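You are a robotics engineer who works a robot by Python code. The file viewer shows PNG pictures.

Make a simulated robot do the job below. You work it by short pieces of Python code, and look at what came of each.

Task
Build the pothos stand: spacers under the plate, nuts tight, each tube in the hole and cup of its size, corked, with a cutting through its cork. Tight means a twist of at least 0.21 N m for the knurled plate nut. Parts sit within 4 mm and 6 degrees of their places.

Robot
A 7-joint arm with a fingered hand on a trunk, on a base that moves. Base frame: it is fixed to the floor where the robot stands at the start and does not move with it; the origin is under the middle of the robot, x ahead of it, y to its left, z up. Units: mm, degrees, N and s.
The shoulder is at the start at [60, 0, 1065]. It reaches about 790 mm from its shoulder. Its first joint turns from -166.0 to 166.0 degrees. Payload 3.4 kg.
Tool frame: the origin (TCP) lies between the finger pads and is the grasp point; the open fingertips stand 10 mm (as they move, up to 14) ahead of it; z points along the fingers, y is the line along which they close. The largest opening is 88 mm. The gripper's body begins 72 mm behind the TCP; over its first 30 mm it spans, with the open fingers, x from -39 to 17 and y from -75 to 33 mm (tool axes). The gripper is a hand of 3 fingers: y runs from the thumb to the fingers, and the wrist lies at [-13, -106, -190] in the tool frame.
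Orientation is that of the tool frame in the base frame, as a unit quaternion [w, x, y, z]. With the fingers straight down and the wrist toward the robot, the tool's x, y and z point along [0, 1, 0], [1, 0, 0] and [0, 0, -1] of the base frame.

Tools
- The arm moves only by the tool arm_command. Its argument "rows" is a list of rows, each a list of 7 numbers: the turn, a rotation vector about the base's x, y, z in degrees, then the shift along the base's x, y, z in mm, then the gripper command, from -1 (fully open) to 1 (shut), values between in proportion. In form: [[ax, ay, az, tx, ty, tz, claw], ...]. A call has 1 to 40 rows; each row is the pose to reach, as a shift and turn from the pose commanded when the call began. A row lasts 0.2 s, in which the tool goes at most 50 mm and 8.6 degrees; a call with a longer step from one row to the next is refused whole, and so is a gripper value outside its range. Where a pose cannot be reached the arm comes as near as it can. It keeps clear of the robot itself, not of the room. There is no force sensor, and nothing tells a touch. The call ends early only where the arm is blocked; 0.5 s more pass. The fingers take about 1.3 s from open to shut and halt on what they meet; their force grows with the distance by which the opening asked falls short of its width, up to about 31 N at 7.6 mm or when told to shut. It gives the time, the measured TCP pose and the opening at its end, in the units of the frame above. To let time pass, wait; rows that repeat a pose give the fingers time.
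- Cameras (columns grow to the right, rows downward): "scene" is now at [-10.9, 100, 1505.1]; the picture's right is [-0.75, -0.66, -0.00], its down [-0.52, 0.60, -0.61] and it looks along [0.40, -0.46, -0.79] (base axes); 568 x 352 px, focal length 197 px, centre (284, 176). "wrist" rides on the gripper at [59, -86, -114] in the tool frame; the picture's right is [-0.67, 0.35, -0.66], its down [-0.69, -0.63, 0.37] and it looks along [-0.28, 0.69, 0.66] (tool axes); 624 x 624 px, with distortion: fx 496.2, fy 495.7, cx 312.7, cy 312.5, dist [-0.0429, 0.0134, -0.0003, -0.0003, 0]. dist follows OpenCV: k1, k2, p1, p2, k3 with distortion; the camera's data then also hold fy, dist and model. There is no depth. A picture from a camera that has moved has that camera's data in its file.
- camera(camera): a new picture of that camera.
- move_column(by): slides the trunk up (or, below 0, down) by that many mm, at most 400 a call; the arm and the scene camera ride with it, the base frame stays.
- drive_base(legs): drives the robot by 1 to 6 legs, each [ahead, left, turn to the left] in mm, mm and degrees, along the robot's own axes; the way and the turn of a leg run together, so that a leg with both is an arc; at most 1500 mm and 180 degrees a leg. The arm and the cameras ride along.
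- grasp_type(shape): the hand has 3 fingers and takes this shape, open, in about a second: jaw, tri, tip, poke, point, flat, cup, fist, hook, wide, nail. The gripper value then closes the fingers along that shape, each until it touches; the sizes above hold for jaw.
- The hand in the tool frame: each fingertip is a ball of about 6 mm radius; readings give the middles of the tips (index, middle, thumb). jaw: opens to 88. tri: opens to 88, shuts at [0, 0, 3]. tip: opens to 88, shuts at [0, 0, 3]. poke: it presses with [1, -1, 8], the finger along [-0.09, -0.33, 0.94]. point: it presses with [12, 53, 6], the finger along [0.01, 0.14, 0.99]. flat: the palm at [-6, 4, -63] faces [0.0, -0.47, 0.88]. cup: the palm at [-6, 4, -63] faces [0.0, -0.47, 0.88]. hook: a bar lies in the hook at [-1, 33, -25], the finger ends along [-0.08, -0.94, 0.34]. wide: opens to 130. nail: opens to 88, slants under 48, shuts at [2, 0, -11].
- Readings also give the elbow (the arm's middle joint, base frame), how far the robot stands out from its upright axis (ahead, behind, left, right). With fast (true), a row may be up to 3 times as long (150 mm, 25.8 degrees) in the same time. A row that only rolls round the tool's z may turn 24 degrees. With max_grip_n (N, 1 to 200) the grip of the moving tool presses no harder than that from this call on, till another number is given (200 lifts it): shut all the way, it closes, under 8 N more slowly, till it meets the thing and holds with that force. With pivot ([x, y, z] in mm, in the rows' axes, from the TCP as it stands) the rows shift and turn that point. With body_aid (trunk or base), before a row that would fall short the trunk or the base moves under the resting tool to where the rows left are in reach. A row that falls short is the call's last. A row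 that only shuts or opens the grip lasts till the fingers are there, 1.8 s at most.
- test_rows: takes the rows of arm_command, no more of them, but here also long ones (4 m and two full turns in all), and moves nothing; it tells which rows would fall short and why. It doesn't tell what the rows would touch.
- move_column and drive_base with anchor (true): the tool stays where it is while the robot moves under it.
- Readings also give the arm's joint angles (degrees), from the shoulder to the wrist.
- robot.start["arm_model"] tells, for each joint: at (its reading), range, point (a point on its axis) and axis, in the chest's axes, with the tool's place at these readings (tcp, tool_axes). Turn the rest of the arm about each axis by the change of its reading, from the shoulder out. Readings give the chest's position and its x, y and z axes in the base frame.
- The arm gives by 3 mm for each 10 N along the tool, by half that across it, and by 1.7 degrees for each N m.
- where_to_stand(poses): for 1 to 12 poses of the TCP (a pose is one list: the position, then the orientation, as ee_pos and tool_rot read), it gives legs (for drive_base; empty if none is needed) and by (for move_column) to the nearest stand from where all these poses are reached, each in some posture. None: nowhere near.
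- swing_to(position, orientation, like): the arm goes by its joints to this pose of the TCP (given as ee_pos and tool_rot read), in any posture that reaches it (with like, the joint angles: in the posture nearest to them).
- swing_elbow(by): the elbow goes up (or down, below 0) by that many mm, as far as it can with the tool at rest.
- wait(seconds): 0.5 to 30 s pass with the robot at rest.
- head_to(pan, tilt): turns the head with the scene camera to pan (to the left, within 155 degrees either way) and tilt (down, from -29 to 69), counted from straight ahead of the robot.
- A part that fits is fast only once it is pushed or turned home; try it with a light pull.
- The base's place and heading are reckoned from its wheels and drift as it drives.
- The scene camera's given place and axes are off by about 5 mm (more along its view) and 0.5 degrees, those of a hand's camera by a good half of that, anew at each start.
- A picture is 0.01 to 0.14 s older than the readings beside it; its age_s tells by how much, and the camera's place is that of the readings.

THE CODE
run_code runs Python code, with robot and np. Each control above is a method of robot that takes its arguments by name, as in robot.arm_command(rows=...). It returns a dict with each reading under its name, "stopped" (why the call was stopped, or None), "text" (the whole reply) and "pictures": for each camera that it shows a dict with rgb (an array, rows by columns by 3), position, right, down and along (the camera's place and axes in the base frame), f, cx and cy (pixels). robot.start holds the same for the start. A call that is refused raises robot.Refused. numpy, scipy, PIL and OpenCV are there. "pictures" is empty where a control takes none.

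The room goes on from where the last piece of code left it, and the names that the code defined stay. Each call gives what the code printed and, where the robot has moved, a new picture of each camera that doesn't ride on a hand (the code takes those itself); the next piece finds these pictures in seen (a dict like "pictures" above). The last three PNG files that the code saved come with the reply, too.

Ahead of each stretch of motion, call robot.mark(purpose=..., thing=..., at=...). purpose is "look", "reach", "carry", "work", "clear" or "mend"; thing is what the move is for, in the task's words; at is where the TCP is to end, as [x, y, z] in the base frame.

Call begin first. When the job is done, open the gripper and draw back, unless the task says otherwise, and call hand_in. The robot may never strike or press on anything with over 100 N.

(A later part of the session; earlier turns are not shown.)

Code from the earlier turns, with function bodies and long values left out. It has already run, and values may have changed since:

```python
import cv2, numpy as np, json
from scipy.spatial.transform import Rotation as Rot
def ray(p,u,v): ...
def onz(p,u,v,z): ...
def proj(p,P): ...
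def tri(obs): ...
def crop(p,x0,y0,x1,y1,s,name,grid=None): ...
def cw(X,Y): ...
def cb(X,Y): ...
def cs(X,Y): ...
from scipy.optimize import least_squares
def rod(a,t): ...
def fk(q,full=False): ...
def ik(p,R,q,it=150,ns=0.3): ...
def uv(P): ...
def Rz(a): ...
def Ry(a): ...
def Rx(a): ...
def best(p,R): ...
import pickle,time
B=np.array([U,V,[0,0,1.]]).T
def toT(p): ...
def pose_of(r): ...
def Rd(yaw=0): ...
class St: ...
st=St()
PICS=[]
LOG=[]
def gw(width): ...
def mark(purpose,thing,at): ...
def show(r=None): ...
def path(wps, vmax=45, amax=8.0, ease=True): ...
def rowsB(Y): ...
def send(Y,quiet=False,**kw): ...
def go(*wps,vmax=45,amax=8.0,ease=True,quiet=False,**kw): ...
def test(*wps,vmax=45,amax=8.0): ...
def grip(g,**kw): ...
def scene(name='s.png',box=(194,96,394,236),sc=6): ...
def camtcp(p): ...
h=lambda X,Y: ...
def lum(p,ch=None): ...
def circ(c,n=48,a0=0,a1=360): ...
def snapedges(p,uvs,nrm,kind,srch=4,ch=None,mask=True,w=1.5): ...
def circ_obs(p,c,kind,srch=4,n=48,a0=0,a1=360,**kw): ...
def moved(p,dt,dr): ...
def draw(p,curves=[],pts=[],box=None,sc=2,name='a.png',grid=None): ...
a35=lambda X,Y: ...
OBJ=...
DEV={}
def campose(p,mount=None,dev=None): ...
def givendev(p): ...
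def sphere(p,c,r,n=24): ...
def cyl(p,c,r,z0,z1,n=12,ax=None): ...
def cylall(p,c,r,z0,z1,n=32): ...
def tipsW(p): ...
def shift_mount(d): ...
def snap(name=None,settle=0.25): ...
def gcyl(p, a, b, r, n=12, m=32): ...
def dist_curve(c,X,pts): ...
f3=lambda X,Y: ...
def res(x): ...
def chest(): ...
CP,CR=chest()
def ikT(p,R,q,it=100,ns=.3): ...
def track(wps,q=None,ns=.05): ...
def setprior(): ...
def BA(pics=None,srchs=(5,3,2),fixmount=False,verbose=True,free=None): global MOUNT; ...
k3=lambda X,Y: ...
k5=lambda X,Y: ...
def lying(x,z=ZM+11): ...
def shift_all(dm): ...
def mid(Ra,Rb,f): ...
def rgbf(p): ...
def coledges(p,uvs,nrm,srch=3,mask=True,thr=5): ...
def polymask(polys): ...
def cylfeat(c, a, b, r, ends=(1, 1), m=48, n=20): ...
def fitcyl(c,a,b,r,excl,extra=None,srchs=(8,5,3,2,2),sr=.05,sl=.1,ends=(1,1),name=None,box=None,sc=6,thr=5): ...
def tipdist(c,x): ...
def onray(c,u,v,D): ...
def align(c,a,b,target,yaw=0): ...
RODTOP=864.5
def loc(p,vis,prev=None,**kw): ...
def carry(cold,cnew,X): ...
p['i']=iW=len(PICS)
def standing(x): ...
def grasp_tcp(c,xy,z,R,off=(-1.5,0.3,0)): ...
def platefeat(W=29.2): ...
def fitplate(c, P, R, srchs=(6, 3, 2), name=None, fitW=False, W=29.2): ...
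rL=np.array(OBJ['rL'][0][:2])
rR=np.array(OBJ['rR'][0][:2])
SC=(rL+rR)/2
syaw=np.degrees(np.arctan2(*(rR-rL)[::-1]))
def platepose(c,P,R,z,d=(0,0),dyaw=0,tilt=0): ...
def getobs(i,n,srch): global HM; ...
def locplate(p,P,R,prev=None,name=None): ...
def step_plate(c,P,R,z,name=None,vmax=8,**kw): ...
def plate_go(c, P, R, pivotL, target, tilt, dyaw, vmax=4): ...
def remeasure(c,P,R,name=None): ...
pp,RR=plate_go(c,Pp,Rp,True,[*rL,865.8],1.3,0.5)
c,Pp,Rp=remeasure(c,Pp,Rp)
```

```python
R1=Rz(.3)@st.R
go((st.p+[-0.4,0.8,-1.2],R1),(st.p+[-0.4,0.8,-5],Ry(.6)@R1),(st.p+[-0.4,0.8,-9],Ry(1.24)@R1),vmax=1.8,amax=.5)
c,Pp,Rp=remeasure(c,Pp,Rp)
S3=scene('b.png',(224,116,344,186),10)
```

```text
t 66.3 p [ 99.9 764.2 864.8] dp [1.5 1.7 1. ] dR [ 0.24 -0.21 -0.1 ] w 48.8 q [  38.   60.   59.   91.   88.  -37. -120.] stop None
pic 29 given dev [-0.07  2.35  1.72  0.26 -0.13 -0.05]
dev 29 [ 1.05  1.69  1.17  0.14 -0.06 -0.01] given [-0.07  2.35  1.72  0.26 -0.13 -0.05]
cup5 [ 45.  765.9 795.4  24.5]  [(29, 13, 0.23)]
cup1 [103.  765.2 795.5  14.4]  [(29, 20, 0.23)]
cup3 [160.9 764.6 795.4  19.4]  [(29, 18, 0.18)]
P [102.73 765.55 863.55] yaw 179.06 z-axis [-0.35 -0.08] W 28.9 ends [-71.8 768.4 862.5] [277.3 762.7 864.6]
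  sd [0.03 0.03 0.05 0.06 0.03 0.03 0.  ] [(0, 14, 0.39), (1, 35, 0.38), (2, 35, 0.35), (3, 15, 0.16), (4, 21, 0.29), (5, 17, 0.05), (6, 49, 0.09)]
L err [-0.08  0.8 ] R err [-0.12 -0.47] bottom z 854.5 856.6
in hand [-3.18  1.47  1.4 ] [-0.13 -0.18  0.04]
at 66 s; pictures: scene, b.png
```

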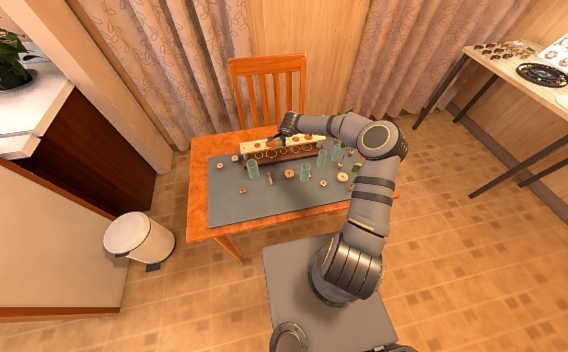

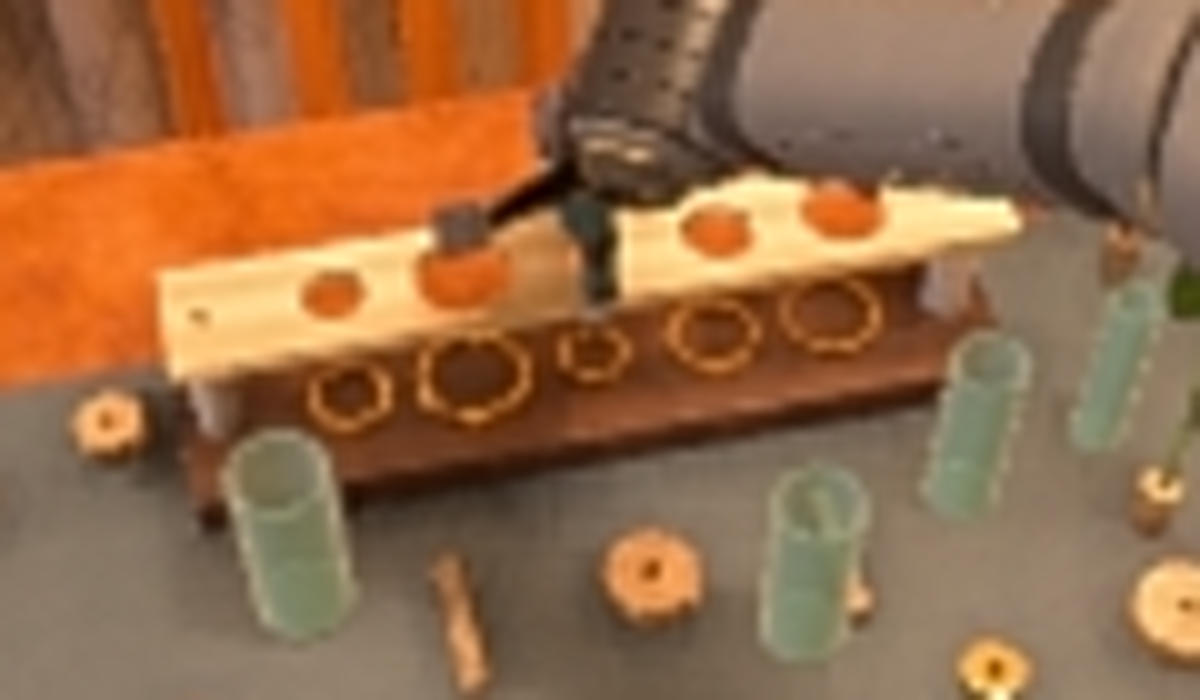

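```python
go((st.p+[0,0,-16],Ry(.35)@Rz(.15)@st.R),vmax=5)
c,Pp,Rp=remeasure(c,Pp,Rp,name='a.png')
c0=campose(PICS[iW]); N1=onz(c0,*cw(429,305),775.2); print(N1)
draw(campose(PICS[7]),[circ([*OBJ['n2'][0][:3],15],32),circ([*OBJ['n2'][0][:2],763.3,15],32),circ(OBJ['n2'][0],16)],box=(460,170,545,240),sc=12,name='b.png')
```

```text
t 67.9 p [ 99.4 765.2 849.7] dp [0.9 2.8 1.9] dR [-0.27 -0.08  0.23] w 48.8 q [  38.   62.   57.   90.   87.  -36. -120.] stop None
pic 30 given dev [ 1.4   2.72  2.83 -0.05  0.12  0.18]
dev 30 [ 0.38  1.88  2.1  -0.03  0.03  0.25] given [ 1.4   2.72  2.83 -0.05  0.12  0.18]
cup5 [ 45.  765.9 795.4  24.5]  [(30, 16, 0.2)]
cup1 [103.  765.2 795.5  14.4]  [(30, 9, 0.22)]
cup3 [160.9 764.6 795.4  19.4]  [(30, 14, 0.22)]
P [102.08 765.75 848.6 ] yaw 179.4 z-axis [-0.08  0.01] W 28.9 ends [-72.5 767.6 848.4] [276.7 763.9 848.8]
  sd [0.03 0.03 0.05 0.06 0.03 0.03 0.  ] [(0, 14, 0.39), (1, 35, 0.31), (2, 37, 0.33), (3, 15, 0.22), (4, 21, 0.3), (5, 17, 0.08), (6, 48, 0.06)]
L err [-0.78 -0.04] R err [-0.79  0.74] bottom z 840.4 840.8
in hand [-3.21  1.46  1.24] [-0.2  -0.34  0.11]
[-109.92817542  612.14800922  775.2       ]
at 68 s; pictures: scene, a.png, b.png
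```

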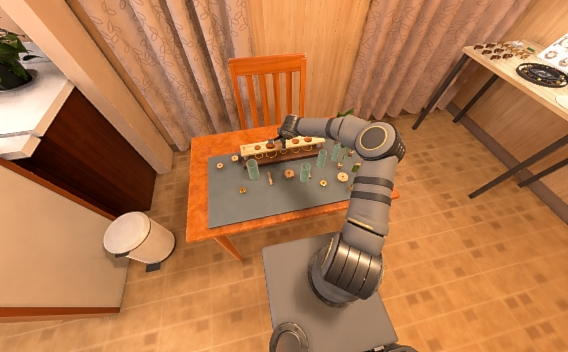

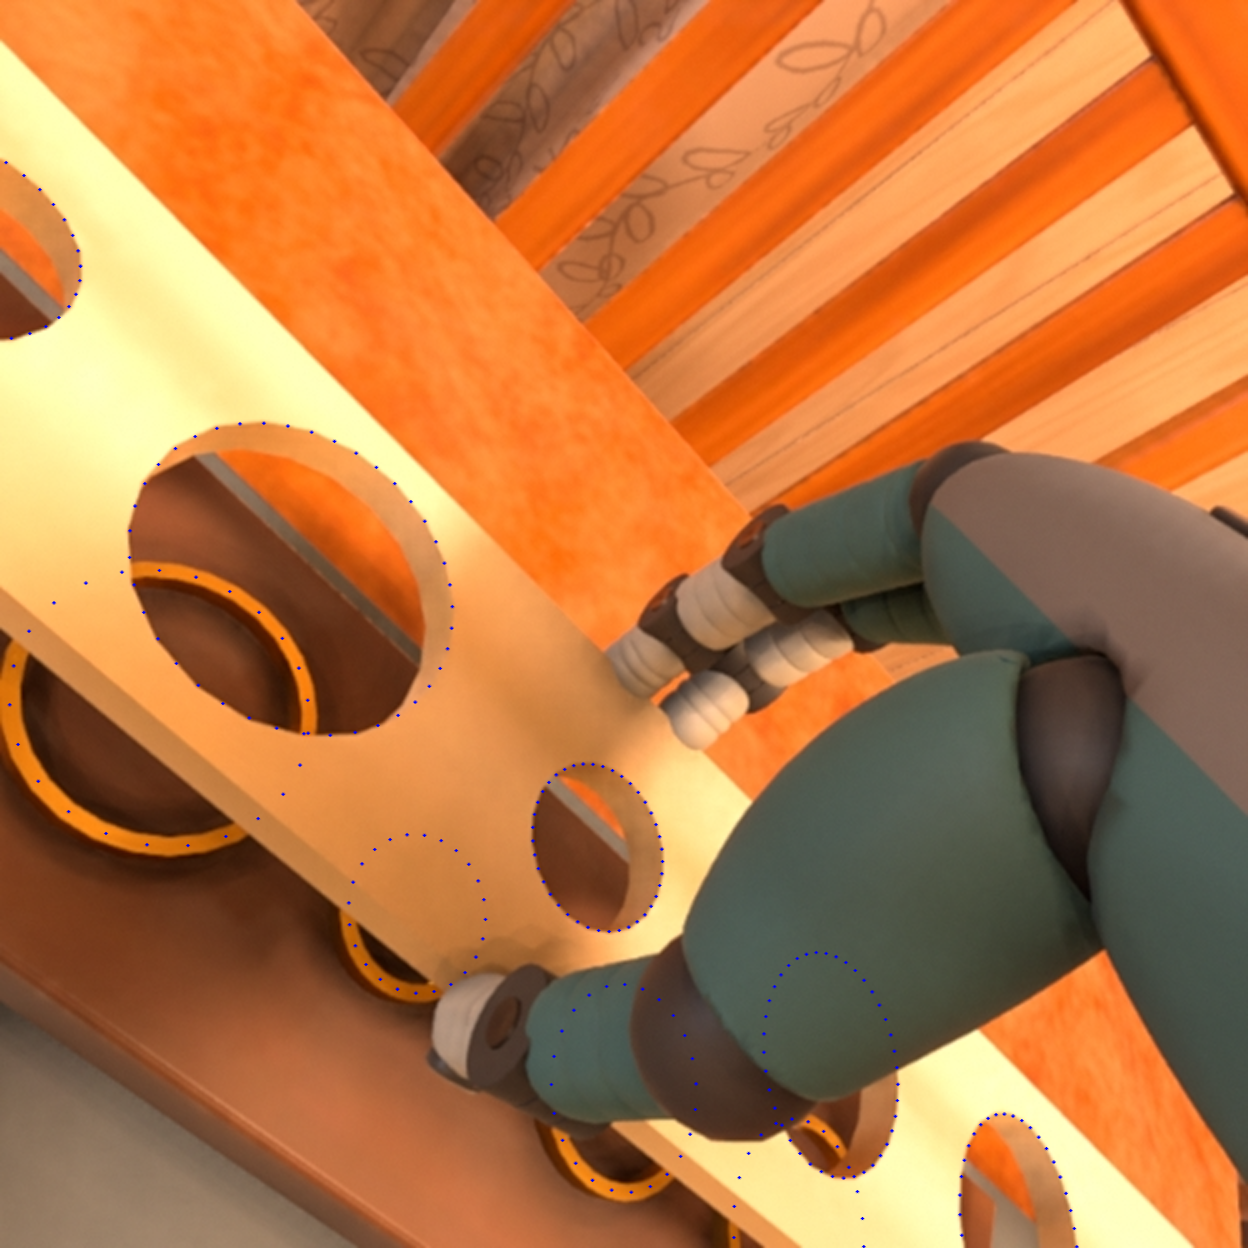

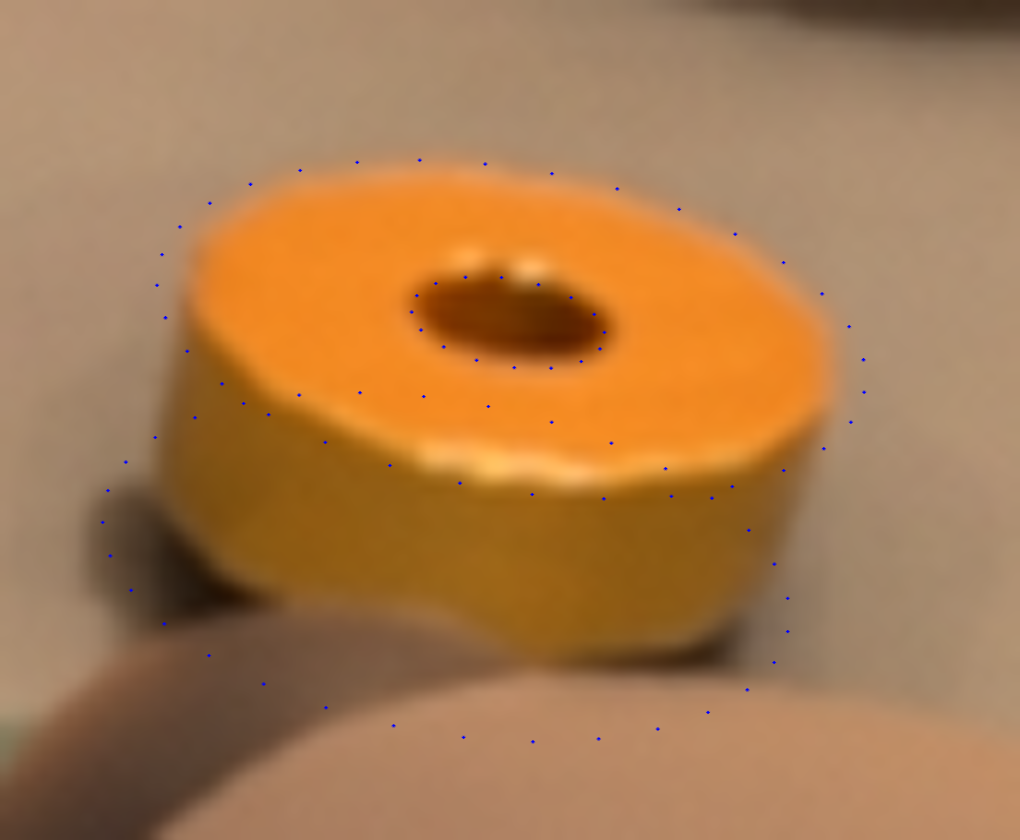

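```python
mark('clear','plate',st.p+[0,-10,50])
grip(gw(76),quiet=True)
go((st.p+[0,0,25],st.R,gw(76)),(st.p+[-12,-12,58],st.R,gw(70)))
p=snap('a.png'); c=campose(p)
qn=np.array(st.r['joint angles'])
def elbow_of(q): return CP+CR@fk(q,True)[2][3]
for yaw in (0,20,40):
  for like in ([-30,30,-10,100,0,10,0],[-10,40,20,100,30,20,-50],[10,50,45,95,70,30,-90]):
    q,e=ikT([-110,612,900],Rd(yaw),like,60,0.0)
    pts=np.array([CP+CR@fk(qn+(q-qn)*t)[0] for t in np.linspace(0,1,9)])
    print(yaw,q.round(),round(e,1),'minz',pts[:,2].min().round(),pts[4].round())
for rod_ in (rL,rR):
    q=np.array([-20,40,0,90,0,20,0.])
    for yaw in range(-110,111,20):
        q1,e=ikT([*rod_,865],Rd(yaw),q,60,.05); print(rod_.round(),yaw,q1.round(),round(e,1))
```

```text
t 70.4 p [ 88.1 752.5 906.9] dp [1.6 2.1 1.1] dR [-0.11 -0.05  0.32] w 72.8 q [  42.   55.   64.   94.   94.  -41. -124.] stop None
pic 31 given dev [ 1.18  3.14  2.51 -0.01  0.19  0.1 ]
0 [-80.  32. -50. 114.   3.  14.  38.] 0.0 minz 807.0 [-91. 685. 807.]
0 [-89.  39. -61. 114.  34.  16.  12.] 0.0 minz 768.0 [-63. 665. 768.]
0 [  0.  29.  43. 114.  99. -38. -81.] 0.0 minz 895.0 [-38. 686. 896.]
20 [-50.  22. -21. 117.   0.   6.  12.] 0.0 minz 867.0 [-79. 714. 867.]
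20 [-59.  23. -30. 117.  31.   7. -16.] 0.0 minz 842.0 [-63. 700. 842.]
20 [  -4.   23.   30.  117.  106.  -16. -104.] 0.0 minz 887.0 [-40. 685. 887.]
40 [ -2.  24.  26. 116.   4.   7. -22.] 0.0 minz 900.0 [-62. 740. 927.]
40 [-12.  22.  15. 116.  31.   8. -46.] 0.0 minz 900.0 [-55. 728. 904.]
40 [-18.  22.   8. 116.  43.  10. -57.] 0.0 minz 890.0 [-52. 720. 890.]
[-72. 768.] -110 [-31.  87. -46.   9.  20. 109. 128.] 82.8
[-72. 768.] -90 [-32.  88. -47.   7.  15. 101. 113.] 50.8
[-72. 768.] -70 [-32.  89. -47.   5.  11.  92.  98.] 13.5
[-72. 768.] -50 [-48.  72. -46.  48.   7.  61.  79.] 0.0
[-72. 768.] -30 [-50.  62. -41.  66.   4.  40.  61.] 0.0
[-72. 768.] -10 [-44.  54. -30.  76.   1.  25.  39.] 0.0
[-72. 768.] 10 [-27.  48. -10.  79.  -0.  17.  12.] 0.0
[-72. 768.] 30 [ -6.  50.  14.  77.   1.  19. -19.] 0.0
[-72. 768.] 50 [  6.  58.  31.  69.  -2.  30. -44.] 0.0
[-72. 768.] 70 [  8.  68.  40.  53.  -4.  48. -65.] 0.0
[-72. 768.] 90 [ -6.  87.  44.   9.  -7.  80. -83.] 3.8
[-72. 768.] 110 [  1.  80.  45.  29.  -9.  80. -97.] 45.8
[278. 763.] -110 [ -4.  85. -54.  18.  18.  90. 100.] 7.4
[278. 763.] -90 [-18.  73. -53.  51.  15.  63.  80.] 0.0
[278. 763.] -70 [-21.  64. -49.  69.  13.  42.  62.] 0.0
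[278. 763.] -50 [-17.  55. -39.  79.  10.  26.  40.] 0.0
[278. 763.] -30 [ -1.  47. -20.  84.   8.  16.  14.] 0.0
[278. 763.] -10 [ 23.  46.   7.  83.   6.  15. -16.] 0.0
[278. 763.] 10 [ 39.  52.  26.  77.   4.  24. -42.] 0.0
[278. 763.] 30 [ 44.  61.  36.  65.   1.  40. -62.] 0.0
[278. 763.] 50 [ 41.  72.  41.  45.  -2.  61. -79.] 0.0
[278. 763.] 70 [ 32.  83.  43.  19.  -6.  84. -95.] 18.5
[278. 763.] 90 [  31.   83.   43.   19.  -10.   94. -109.] 54.4
[278. 763.] 110 [  29.   83.   42.   19.  -15.  103. -124.] 83.2
at 70 s; pictures: scene, a.png
```

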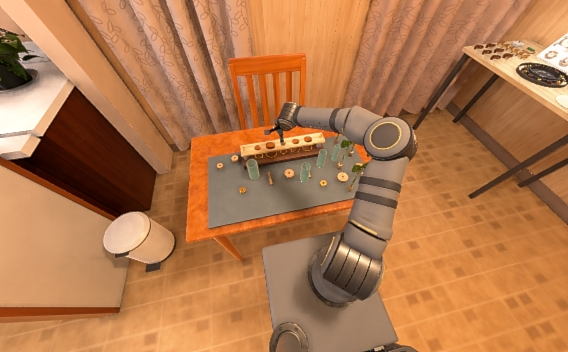

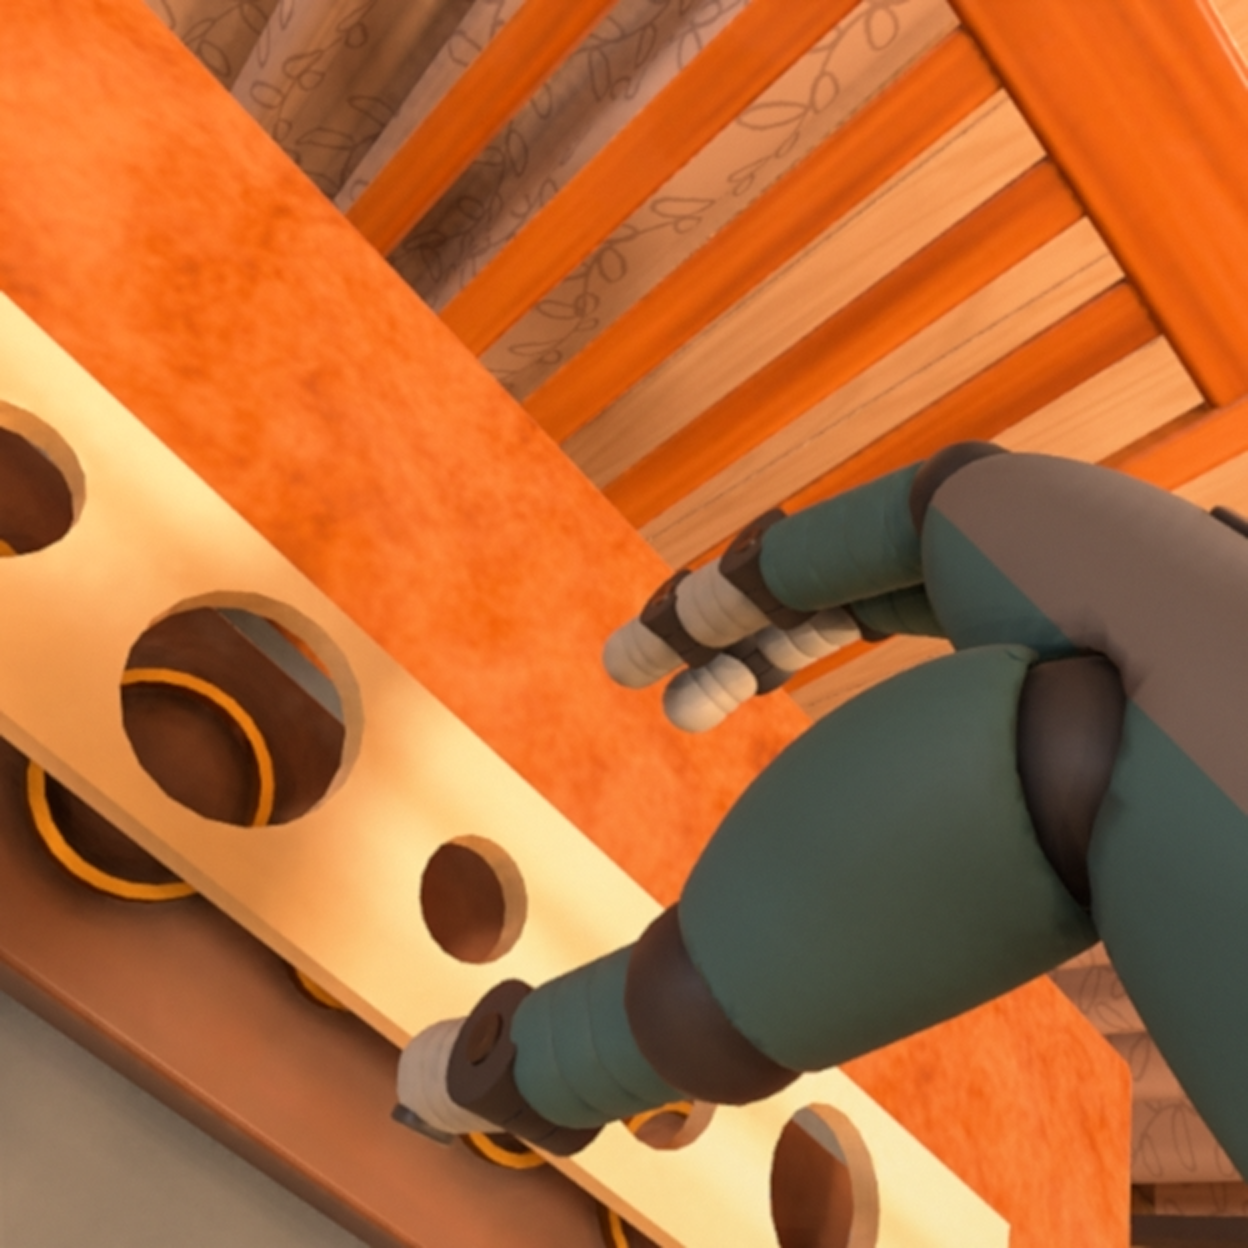

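```python
def swing(p,R,like):
    x,y,z,w_=Rot.from_matrix(B@R).as_quat()
    r=robot.swing_to(position=[float(a) for a in B@np.array(p,float)],orientation=[float(w_),float(x),float(y),float(z)],like=[float(a) for a in like])
    st.p=np.array(p,float); st.R=R.copy(); st.r=r; LOG.append((st.p.copy(),st.R.copy(),r['text'])); show(r); return r
q,e=ikT([-110,612,925],Rd(40),[-2,24,26,116,4,7,-22],60,0.0); print(q.round())
print(np.array([CP+CR@fk(qn+(q-qn)*t)[0] for t in np.linspace(0,1,9)]).round())
mark('reach','knurled plate nut',(-110,612,773))
swing([-110,612,925],Rd(40),q)
go(((-110.5,611,815),Rd(40),gw(58)),vmax=35)
p=snap(); DEV[p['i']]=np.r_[givendev(p)[:3]/3+(p['tp']-p['cp'])/3,givendev(p)[3:]/2]; c=campose(p)
draw(c,[circ([*N1,14],32),circ([*N1[:2],763.3,14],32),circ([*N1,4],16)]+[circ(OBJ[n][0],24) for n in ['cA','cB','t5','cup2']],name='a.png')
```

```text
[ -1.  20.  28. 115.   5.  11. -22.]
[[  87.  753.  908.]
 [  55.  767.  919.]
 [  15.  771.  931.]
 [ -27.  762.  941.]
 [ -67.  742.  944.]
 [ -97.  712.  943.]
 [-115.  678.  937.]
 [-119.  643.  930.]
 [-110.  612.  925.]]
t 73.3 p [-110.8  612.1  925.3] dp [-0.8  0.1  0.3] dR [ 0.25  0.06 -0.17] w 68.2 q [ -2.  20.  27. 115.   5.  11. -22.] stop None
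t 74.8 p [-110.9  611.4  814.8] dp [-0.4  0.4 -0.2] dR [ 0.11 -0.03 -0.17] w 60.2 q [ -7.  38.  21. 114.   2.  -5. -23.] stop None
pic 32 given dev [-1.49  0.79  0.54  0.19  0.01 -0.14]
at 75 s; pictures: scene, a.png
```

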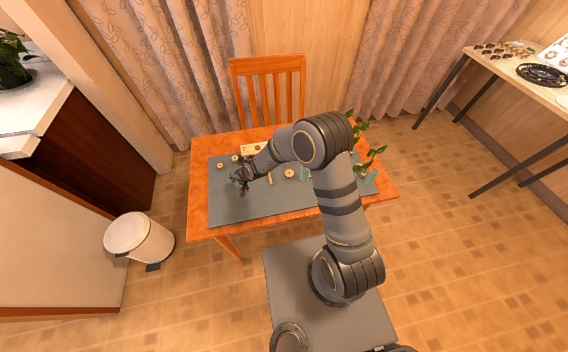

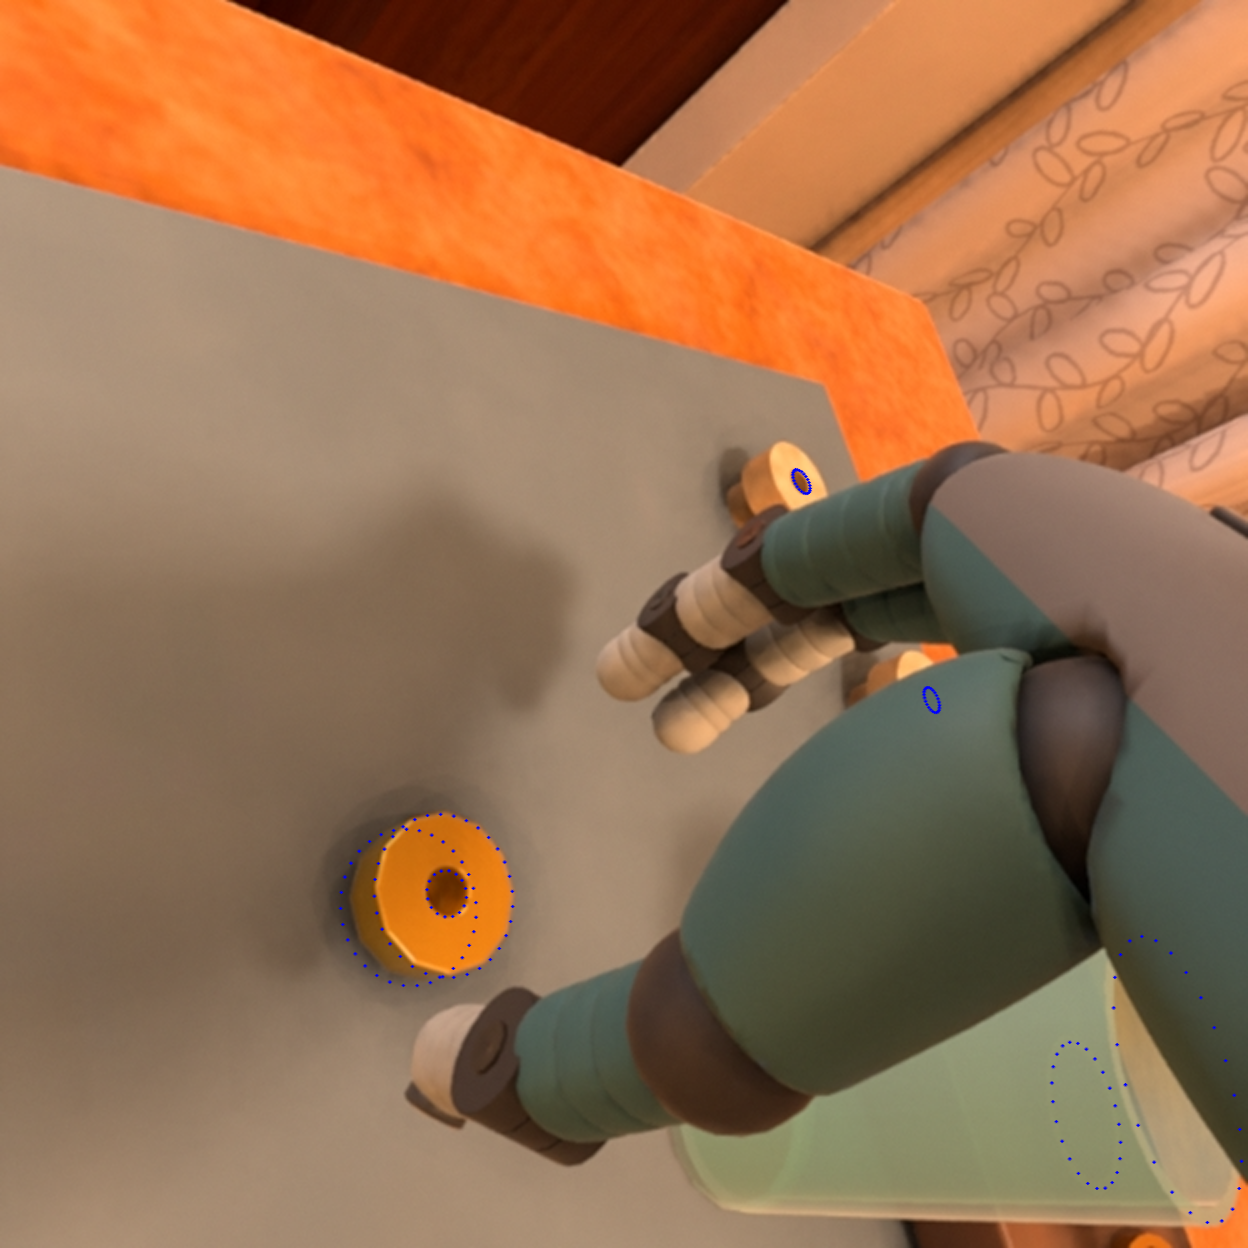

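```python
draw(c,[circ([*N1,14],48),circ([*N1[:2],763.3,13],48),circ([*N1,4],16)],box=(160,395,270,500),sc=11,name='a.png')
```

```text
at 75 s; pictures: a.png
```

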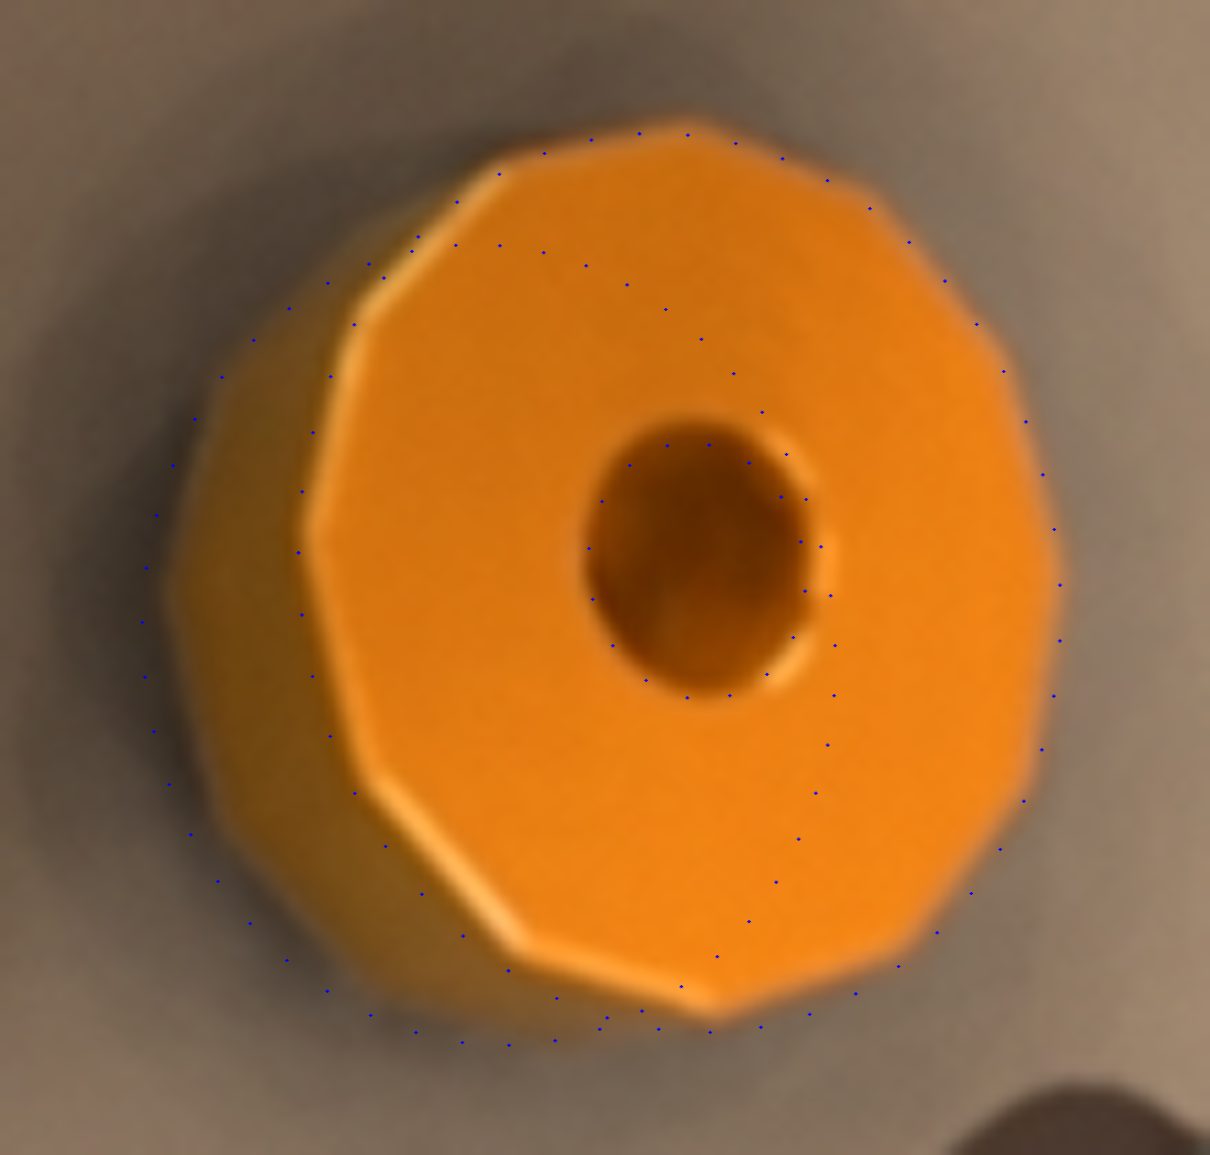

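```python
NR,NH,NHOLE=14.05,9.0,4.35
def nutfeat(c,P,R,rad=None,hh=None):
    rad=rad or NR; hh=hh or NH
    o=(c['position']-P)@R; X=[];T=[];id_=[]
    for k in range(12):
        a0,a1=np.radians([30*k,30*k+30]); A=rad*np.array([np.cos(a0),np.sin(a0),0]); Bq=rad*np.array([np.cos(a1),np.sin(a1),0]); n=(A+Bq)/np.linalg.norm(A+Bq)
        t=np.array([.2,.5,.8])[:,None]; d=(Bq-A)/np.linalg.norm(Bq-A); facing=(o-A)@n/np.linalg.norm(o-A)
        X+=list(A+(Bq-A)*t);T+=[d]*3;id_+=[0 if facing<0 else 3]*3
        X+=list(A+(Bq-A)*t-[0,0,hh]);T+=[d]*3;id_+=[1 if facing>.1 else -1]*3
    a=np.linspace(0,2*np.pi,20,endpoint=False); X+=list(NHOLE*np.c_[np.cos(a),np.sin(a),0*a]); T+=list(np.c_[-np.sin(a),np.cos(a),0*a]); id_+=[2]*20
    return np.array(X),np.array(T),np.array(id_)
def fitobj(c,P,R,feat,excl,extra=None,srchs=(5,3,2),name=None,box=None,sc=8,skip=(),thr=6,verbose=True):
    M=polymask(excl)
    for s_ in srchs:
        X,T,id_=feat(c,P,R); Xw=P+X@R.T; q=proj(c,Xw); t=proj(c,Xw+.1*T@R.T)-q; t/=np.linalg.norm(t,axis=1)[:,None]; N=np.c_[t[:,1],-t[:,0]]
        E,ok,bb=coledges(c,q,N,s_,mask=False,thr=thr); Ei=np.clip(E.round().astype(int),0,623); qi=np.clip(q.round().astype(int),0,623)
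        ok&=(M[Ei[:,1],Ei[:,0]]==0)&(M[qi[:,1],qi[:,0]]==0)&(id_>=0)&~np.isin(id_,skip)
        def ee(x):
            Rn=Rot.from_rotvec(np.radians(x[3:6])).as_matrix()@R
            return ((proj(c,P+x[:3]+X[ok]@Rn.T)-E[ok])*N[ok]).sum(1)
        def res(x):
            e=ee(x); return np.r_[np.sign(e)*np.sqrt(2*(np.sqrt(1+(e/.3)**2)-1))*.6,x[3:]/20,x[:3]/20,extra(P+x[:3],Rot.from_rotvec(np.radians(x[3:6])).as_matrix()@R) if extra else []]
        so=least_squares(res,np.zeros(6),method='lm'); x=so.x; e=ee(x)
        P=P+x[:3]; R=Rot.from_rotvec(np.radians(x[3:6])).as_matrix()@R
    if verbose: print('P',P.round(2),'yaw',np.degrees(np.arctan2(R[1,0],R[0,0])).round(1),'tilt',np.degrees(R[:2,2]).round(1),'sd',np.sqrt(np.diag(np.linalg.inv(so.jac.T@so.jac))).round(1),[(int(k),int((id_[ok]==k).sum()),float(np.median(np.abs(e[id_[ok]==k])).round(2))) for k in set(id_[ok])])
    if name:
        if box is None:
            x_,y_=proj(c,P)[0]; box=(x_-85,y_-70,x_+75,y_+70)
        draw(c,[(P+X@R.T)[id_>=0]],[E[ok]],box=box,sc=sc,name=name)
    fitobj.cost=np.mean(np.minimum(np.abs(e),1.5))+1.0*(1-ok.sum()/max(1,(id_>=0).sum()))
    return P,R
v0=onz(c,160+1068/11-.5,395+585/11-.5,775.2)-N1; yw=np.degrees(np.arctan2(v0[1],v0[0])); print(yw)
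flat=lambda P,R:np.degrees(R[:2,2])/.05
PN,RN=fitobj(c,N1,Rz(yw),nutfeat,[],extra=flat,name='a.png',skip=(1,))
PN,RN=fitobj(c,PN,RN,nutfeat,[],extra=flat,name='a.png')
```

```text
75.06413118751902
P [-110.36  612.52  774.93] yaw 75.3 tilt [-0.  0.] sd [0.  0.2 0.4 0.  0.  1.1] [(0, 21, 0.05), (2, 20, 0.43), (3, 15, 0.16)]
P [-110.37  612.83  774.53] yaw 75.2 tilt [-0. -0.] sd [0.  0.2 0.3 0.  0.  0.9] [(0, 21, 0.09), (1, 15, 0.23), (2, 20, 0.38), (3, 15, 0.15)]
at 75 s; pictures: a.png
```

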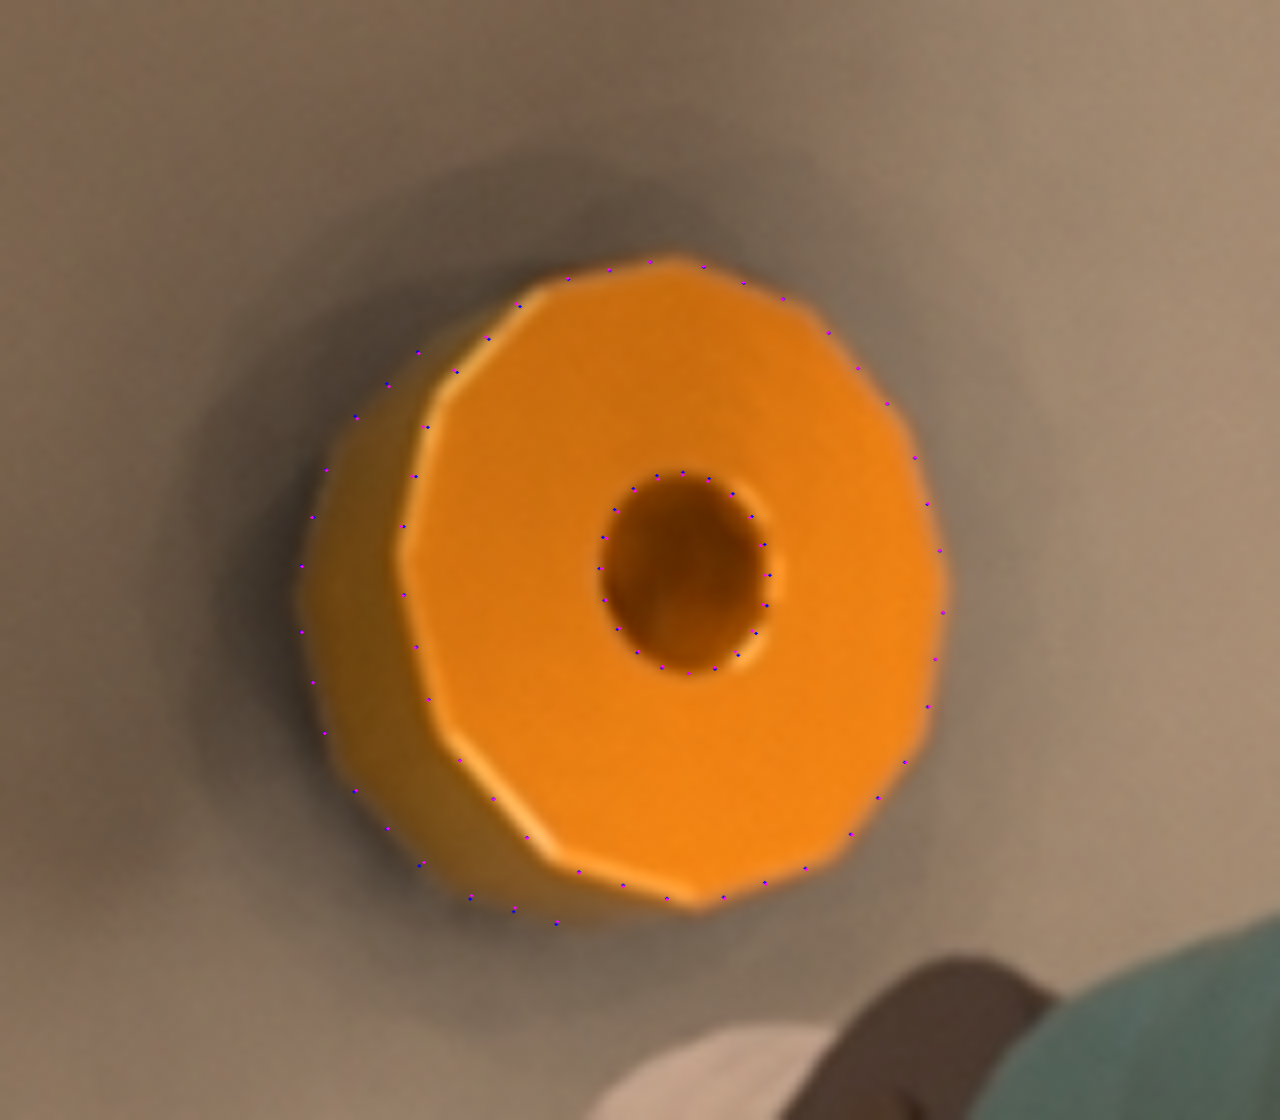

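```python
NH=8.7; NHOLE=4.45
R_=Rd(30.2); tcp=grasp_tcp(c,PN[:2],773.3,R_,off=(-1.2,0.5,0))
go((tcp+[0,0,18],R_,gw(54)),(tcp,R_,gw(48)),vmax=20,quiet=True)
r=grip(1.0,max_grip_n=12); print(r['fingertips'])
cprev=c; p=snap(); DEV[p['i']]=DEV[32].copy(); c=campose(p)
exN=[[(238,470),(240,448),(258,434),(288,434),(303,442),(340,442),(352,415),(624,300),(624,624),(300,624),(240,490)]]
PN1,RN1=fitobj(c,PN,RN,nutfeat,exN,srchs=(8,5,3,2),name='a.png'); print(tipsW(c).round(1))
```

```text
t 77.7 p [-112.8  609.5  773.3] dp [-2.3 -1.9  0.1] dR [-0.07 -0.22  0.17] w 20.5 q [-20.  43.  10. 113.  12. -13. -19.] stop None
[[6.0, 15.3, 2.9], [-10.6, 15.2, 2.9], [-1.2, -17.4, 2.5]]
pic 33 given dev [-0.4   0.92  0.93  0.12  0.05  0.18]
P [-109.96  612.01  775.33] yaw 77.6 tilt [-1.9 -0. ] sd [0.1 0.4 0.5 0.5 0.6 1.2] [(0, 13, 0.3), (1, 7, 0.13), (2, 20, 0.9), (3, 10, 0.11)]
[[-124.   622.   770.4]
 [-109.6  630.3  770.4]
 [-101.4  597.3  770.8]]
at 78 s; pictures: scene, a.png
```

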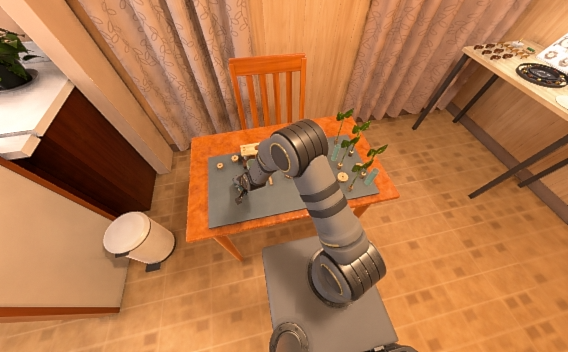

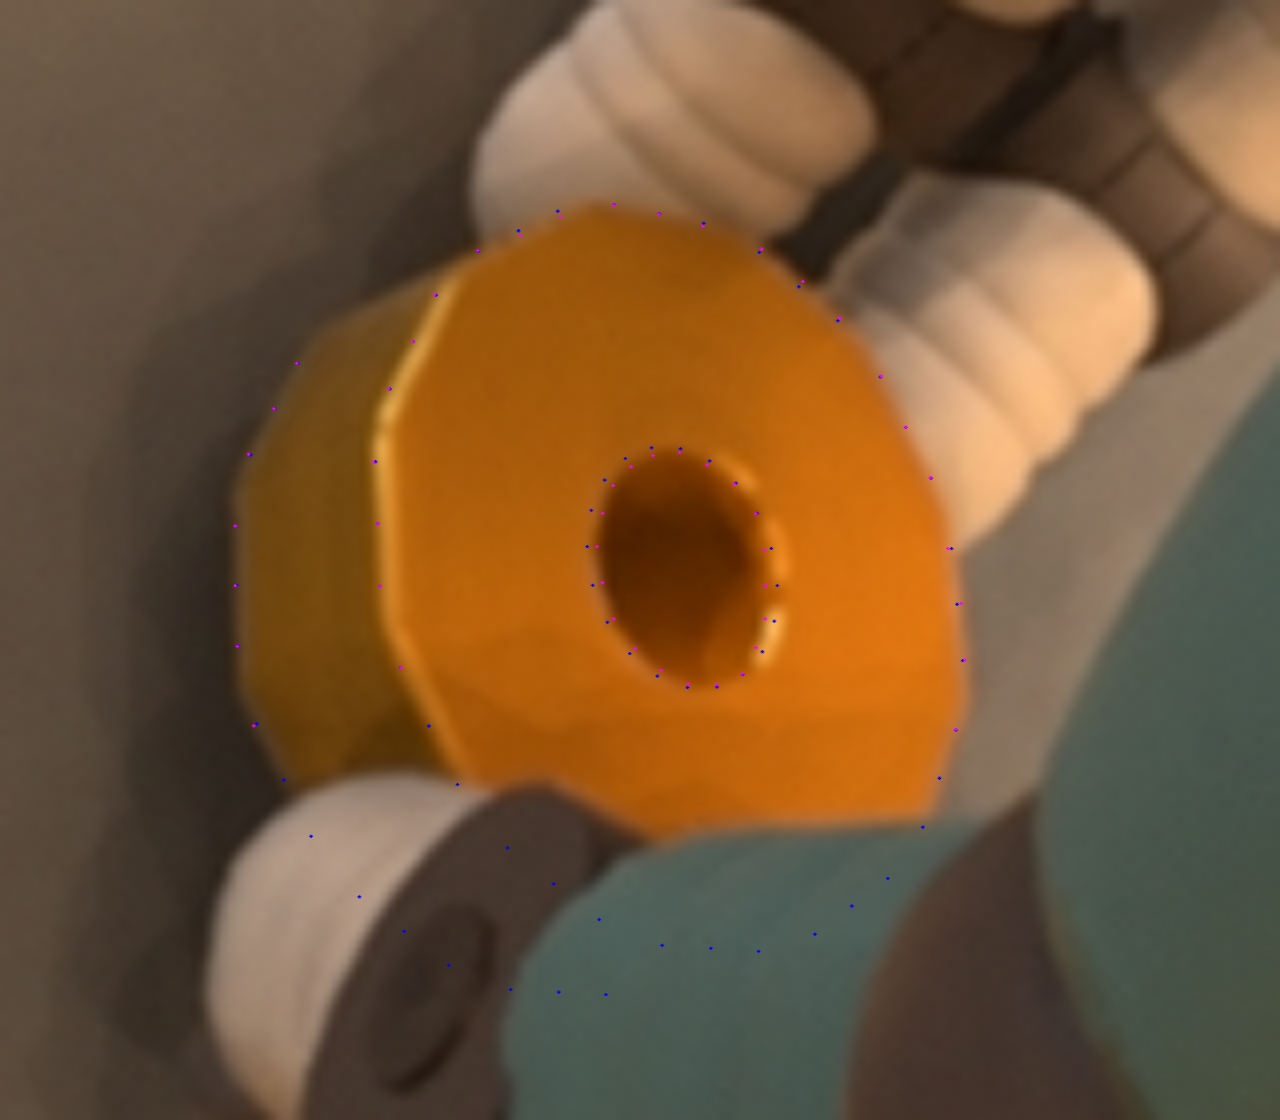

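```python
NHOLE=4.2
mark('carry','knurled plate nut',(*rL,872))
inh=c['Rt'].T@(PN1-c['t']); print(inh)
R_=Rd(70); tg=np.r_[rL,888]-R_@inh
r=go((st.p+[0,0,45],st.R),((-108,650,885),Rd(45)),(tg+[-3,-15,8],Rd(66)),(tg,R_),vmax=40); print(r['fingertips'])
cprev=c; p=snap(); DEV[p['i']]=np.r_[givendev(p)[:3]/3+(p['tp']-p['cp'])/3,givendev(p)[3:]/2]; c=campose(p)
PN2,RN2=fitobj(c,carry(cprev,c,PN1)[0],c['Rt']@cprev['Rt'].T@RN1,nutfeat,exN,srchs=(6,4,3,2),name='b.png')
Pp0=np.r_[SC,848.6]; Rp0=Rz(180+syaw)
ends=[Pp0+(np.c_[np.full(12,sg*190.),np.linspace(-29,29,12),np.zeros(12)])@Rp0.T for sg in (1,-1)]
draw(c,cylall(c,rL,3.8,848.6,RODTOP,12)+[Pp0+platefeat(28.9)[0][k*40:(k+1)*40]@Rp0.T for k in range(2)]+[Pp0+platefeat(28.9)[0][270:320]@Rp0.T]+ends[:1]+[circ(OBJ[n][0],16) for n in ['cA','cB']],name='a.png')
```

```text
[-1.14177679 -0.40779611 -2.02564442]
t 79.8 p [-71.2 766.8 882.9] dp [ 1.3  0.1 -3.1] dR [-0.11 -0.23  0.23] w 18.4 q [  8.  67.  42.  52.  -6.  50. -63.] stop None
[[4.5, 15.5, 3.5], [-10.1, 14.1, 2.9], [0.1, -17.9, 2.9]]
pic 34 given dev [ 0.53  1.09 -1.15 -0.13  0.01  0.32]
P [-71.87 768.99 884.85] yaw 113.4 tilt [-0.1 -2.7] sd [0.3 0.4 0.5 0.5 0.7 1.6] [(0, 15, 0.38), (1, 6, 0.41), (2, 20, 0.21), (3, 7, 0.27)]
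at 80 s; pictures: scene, b.png, a.png
```

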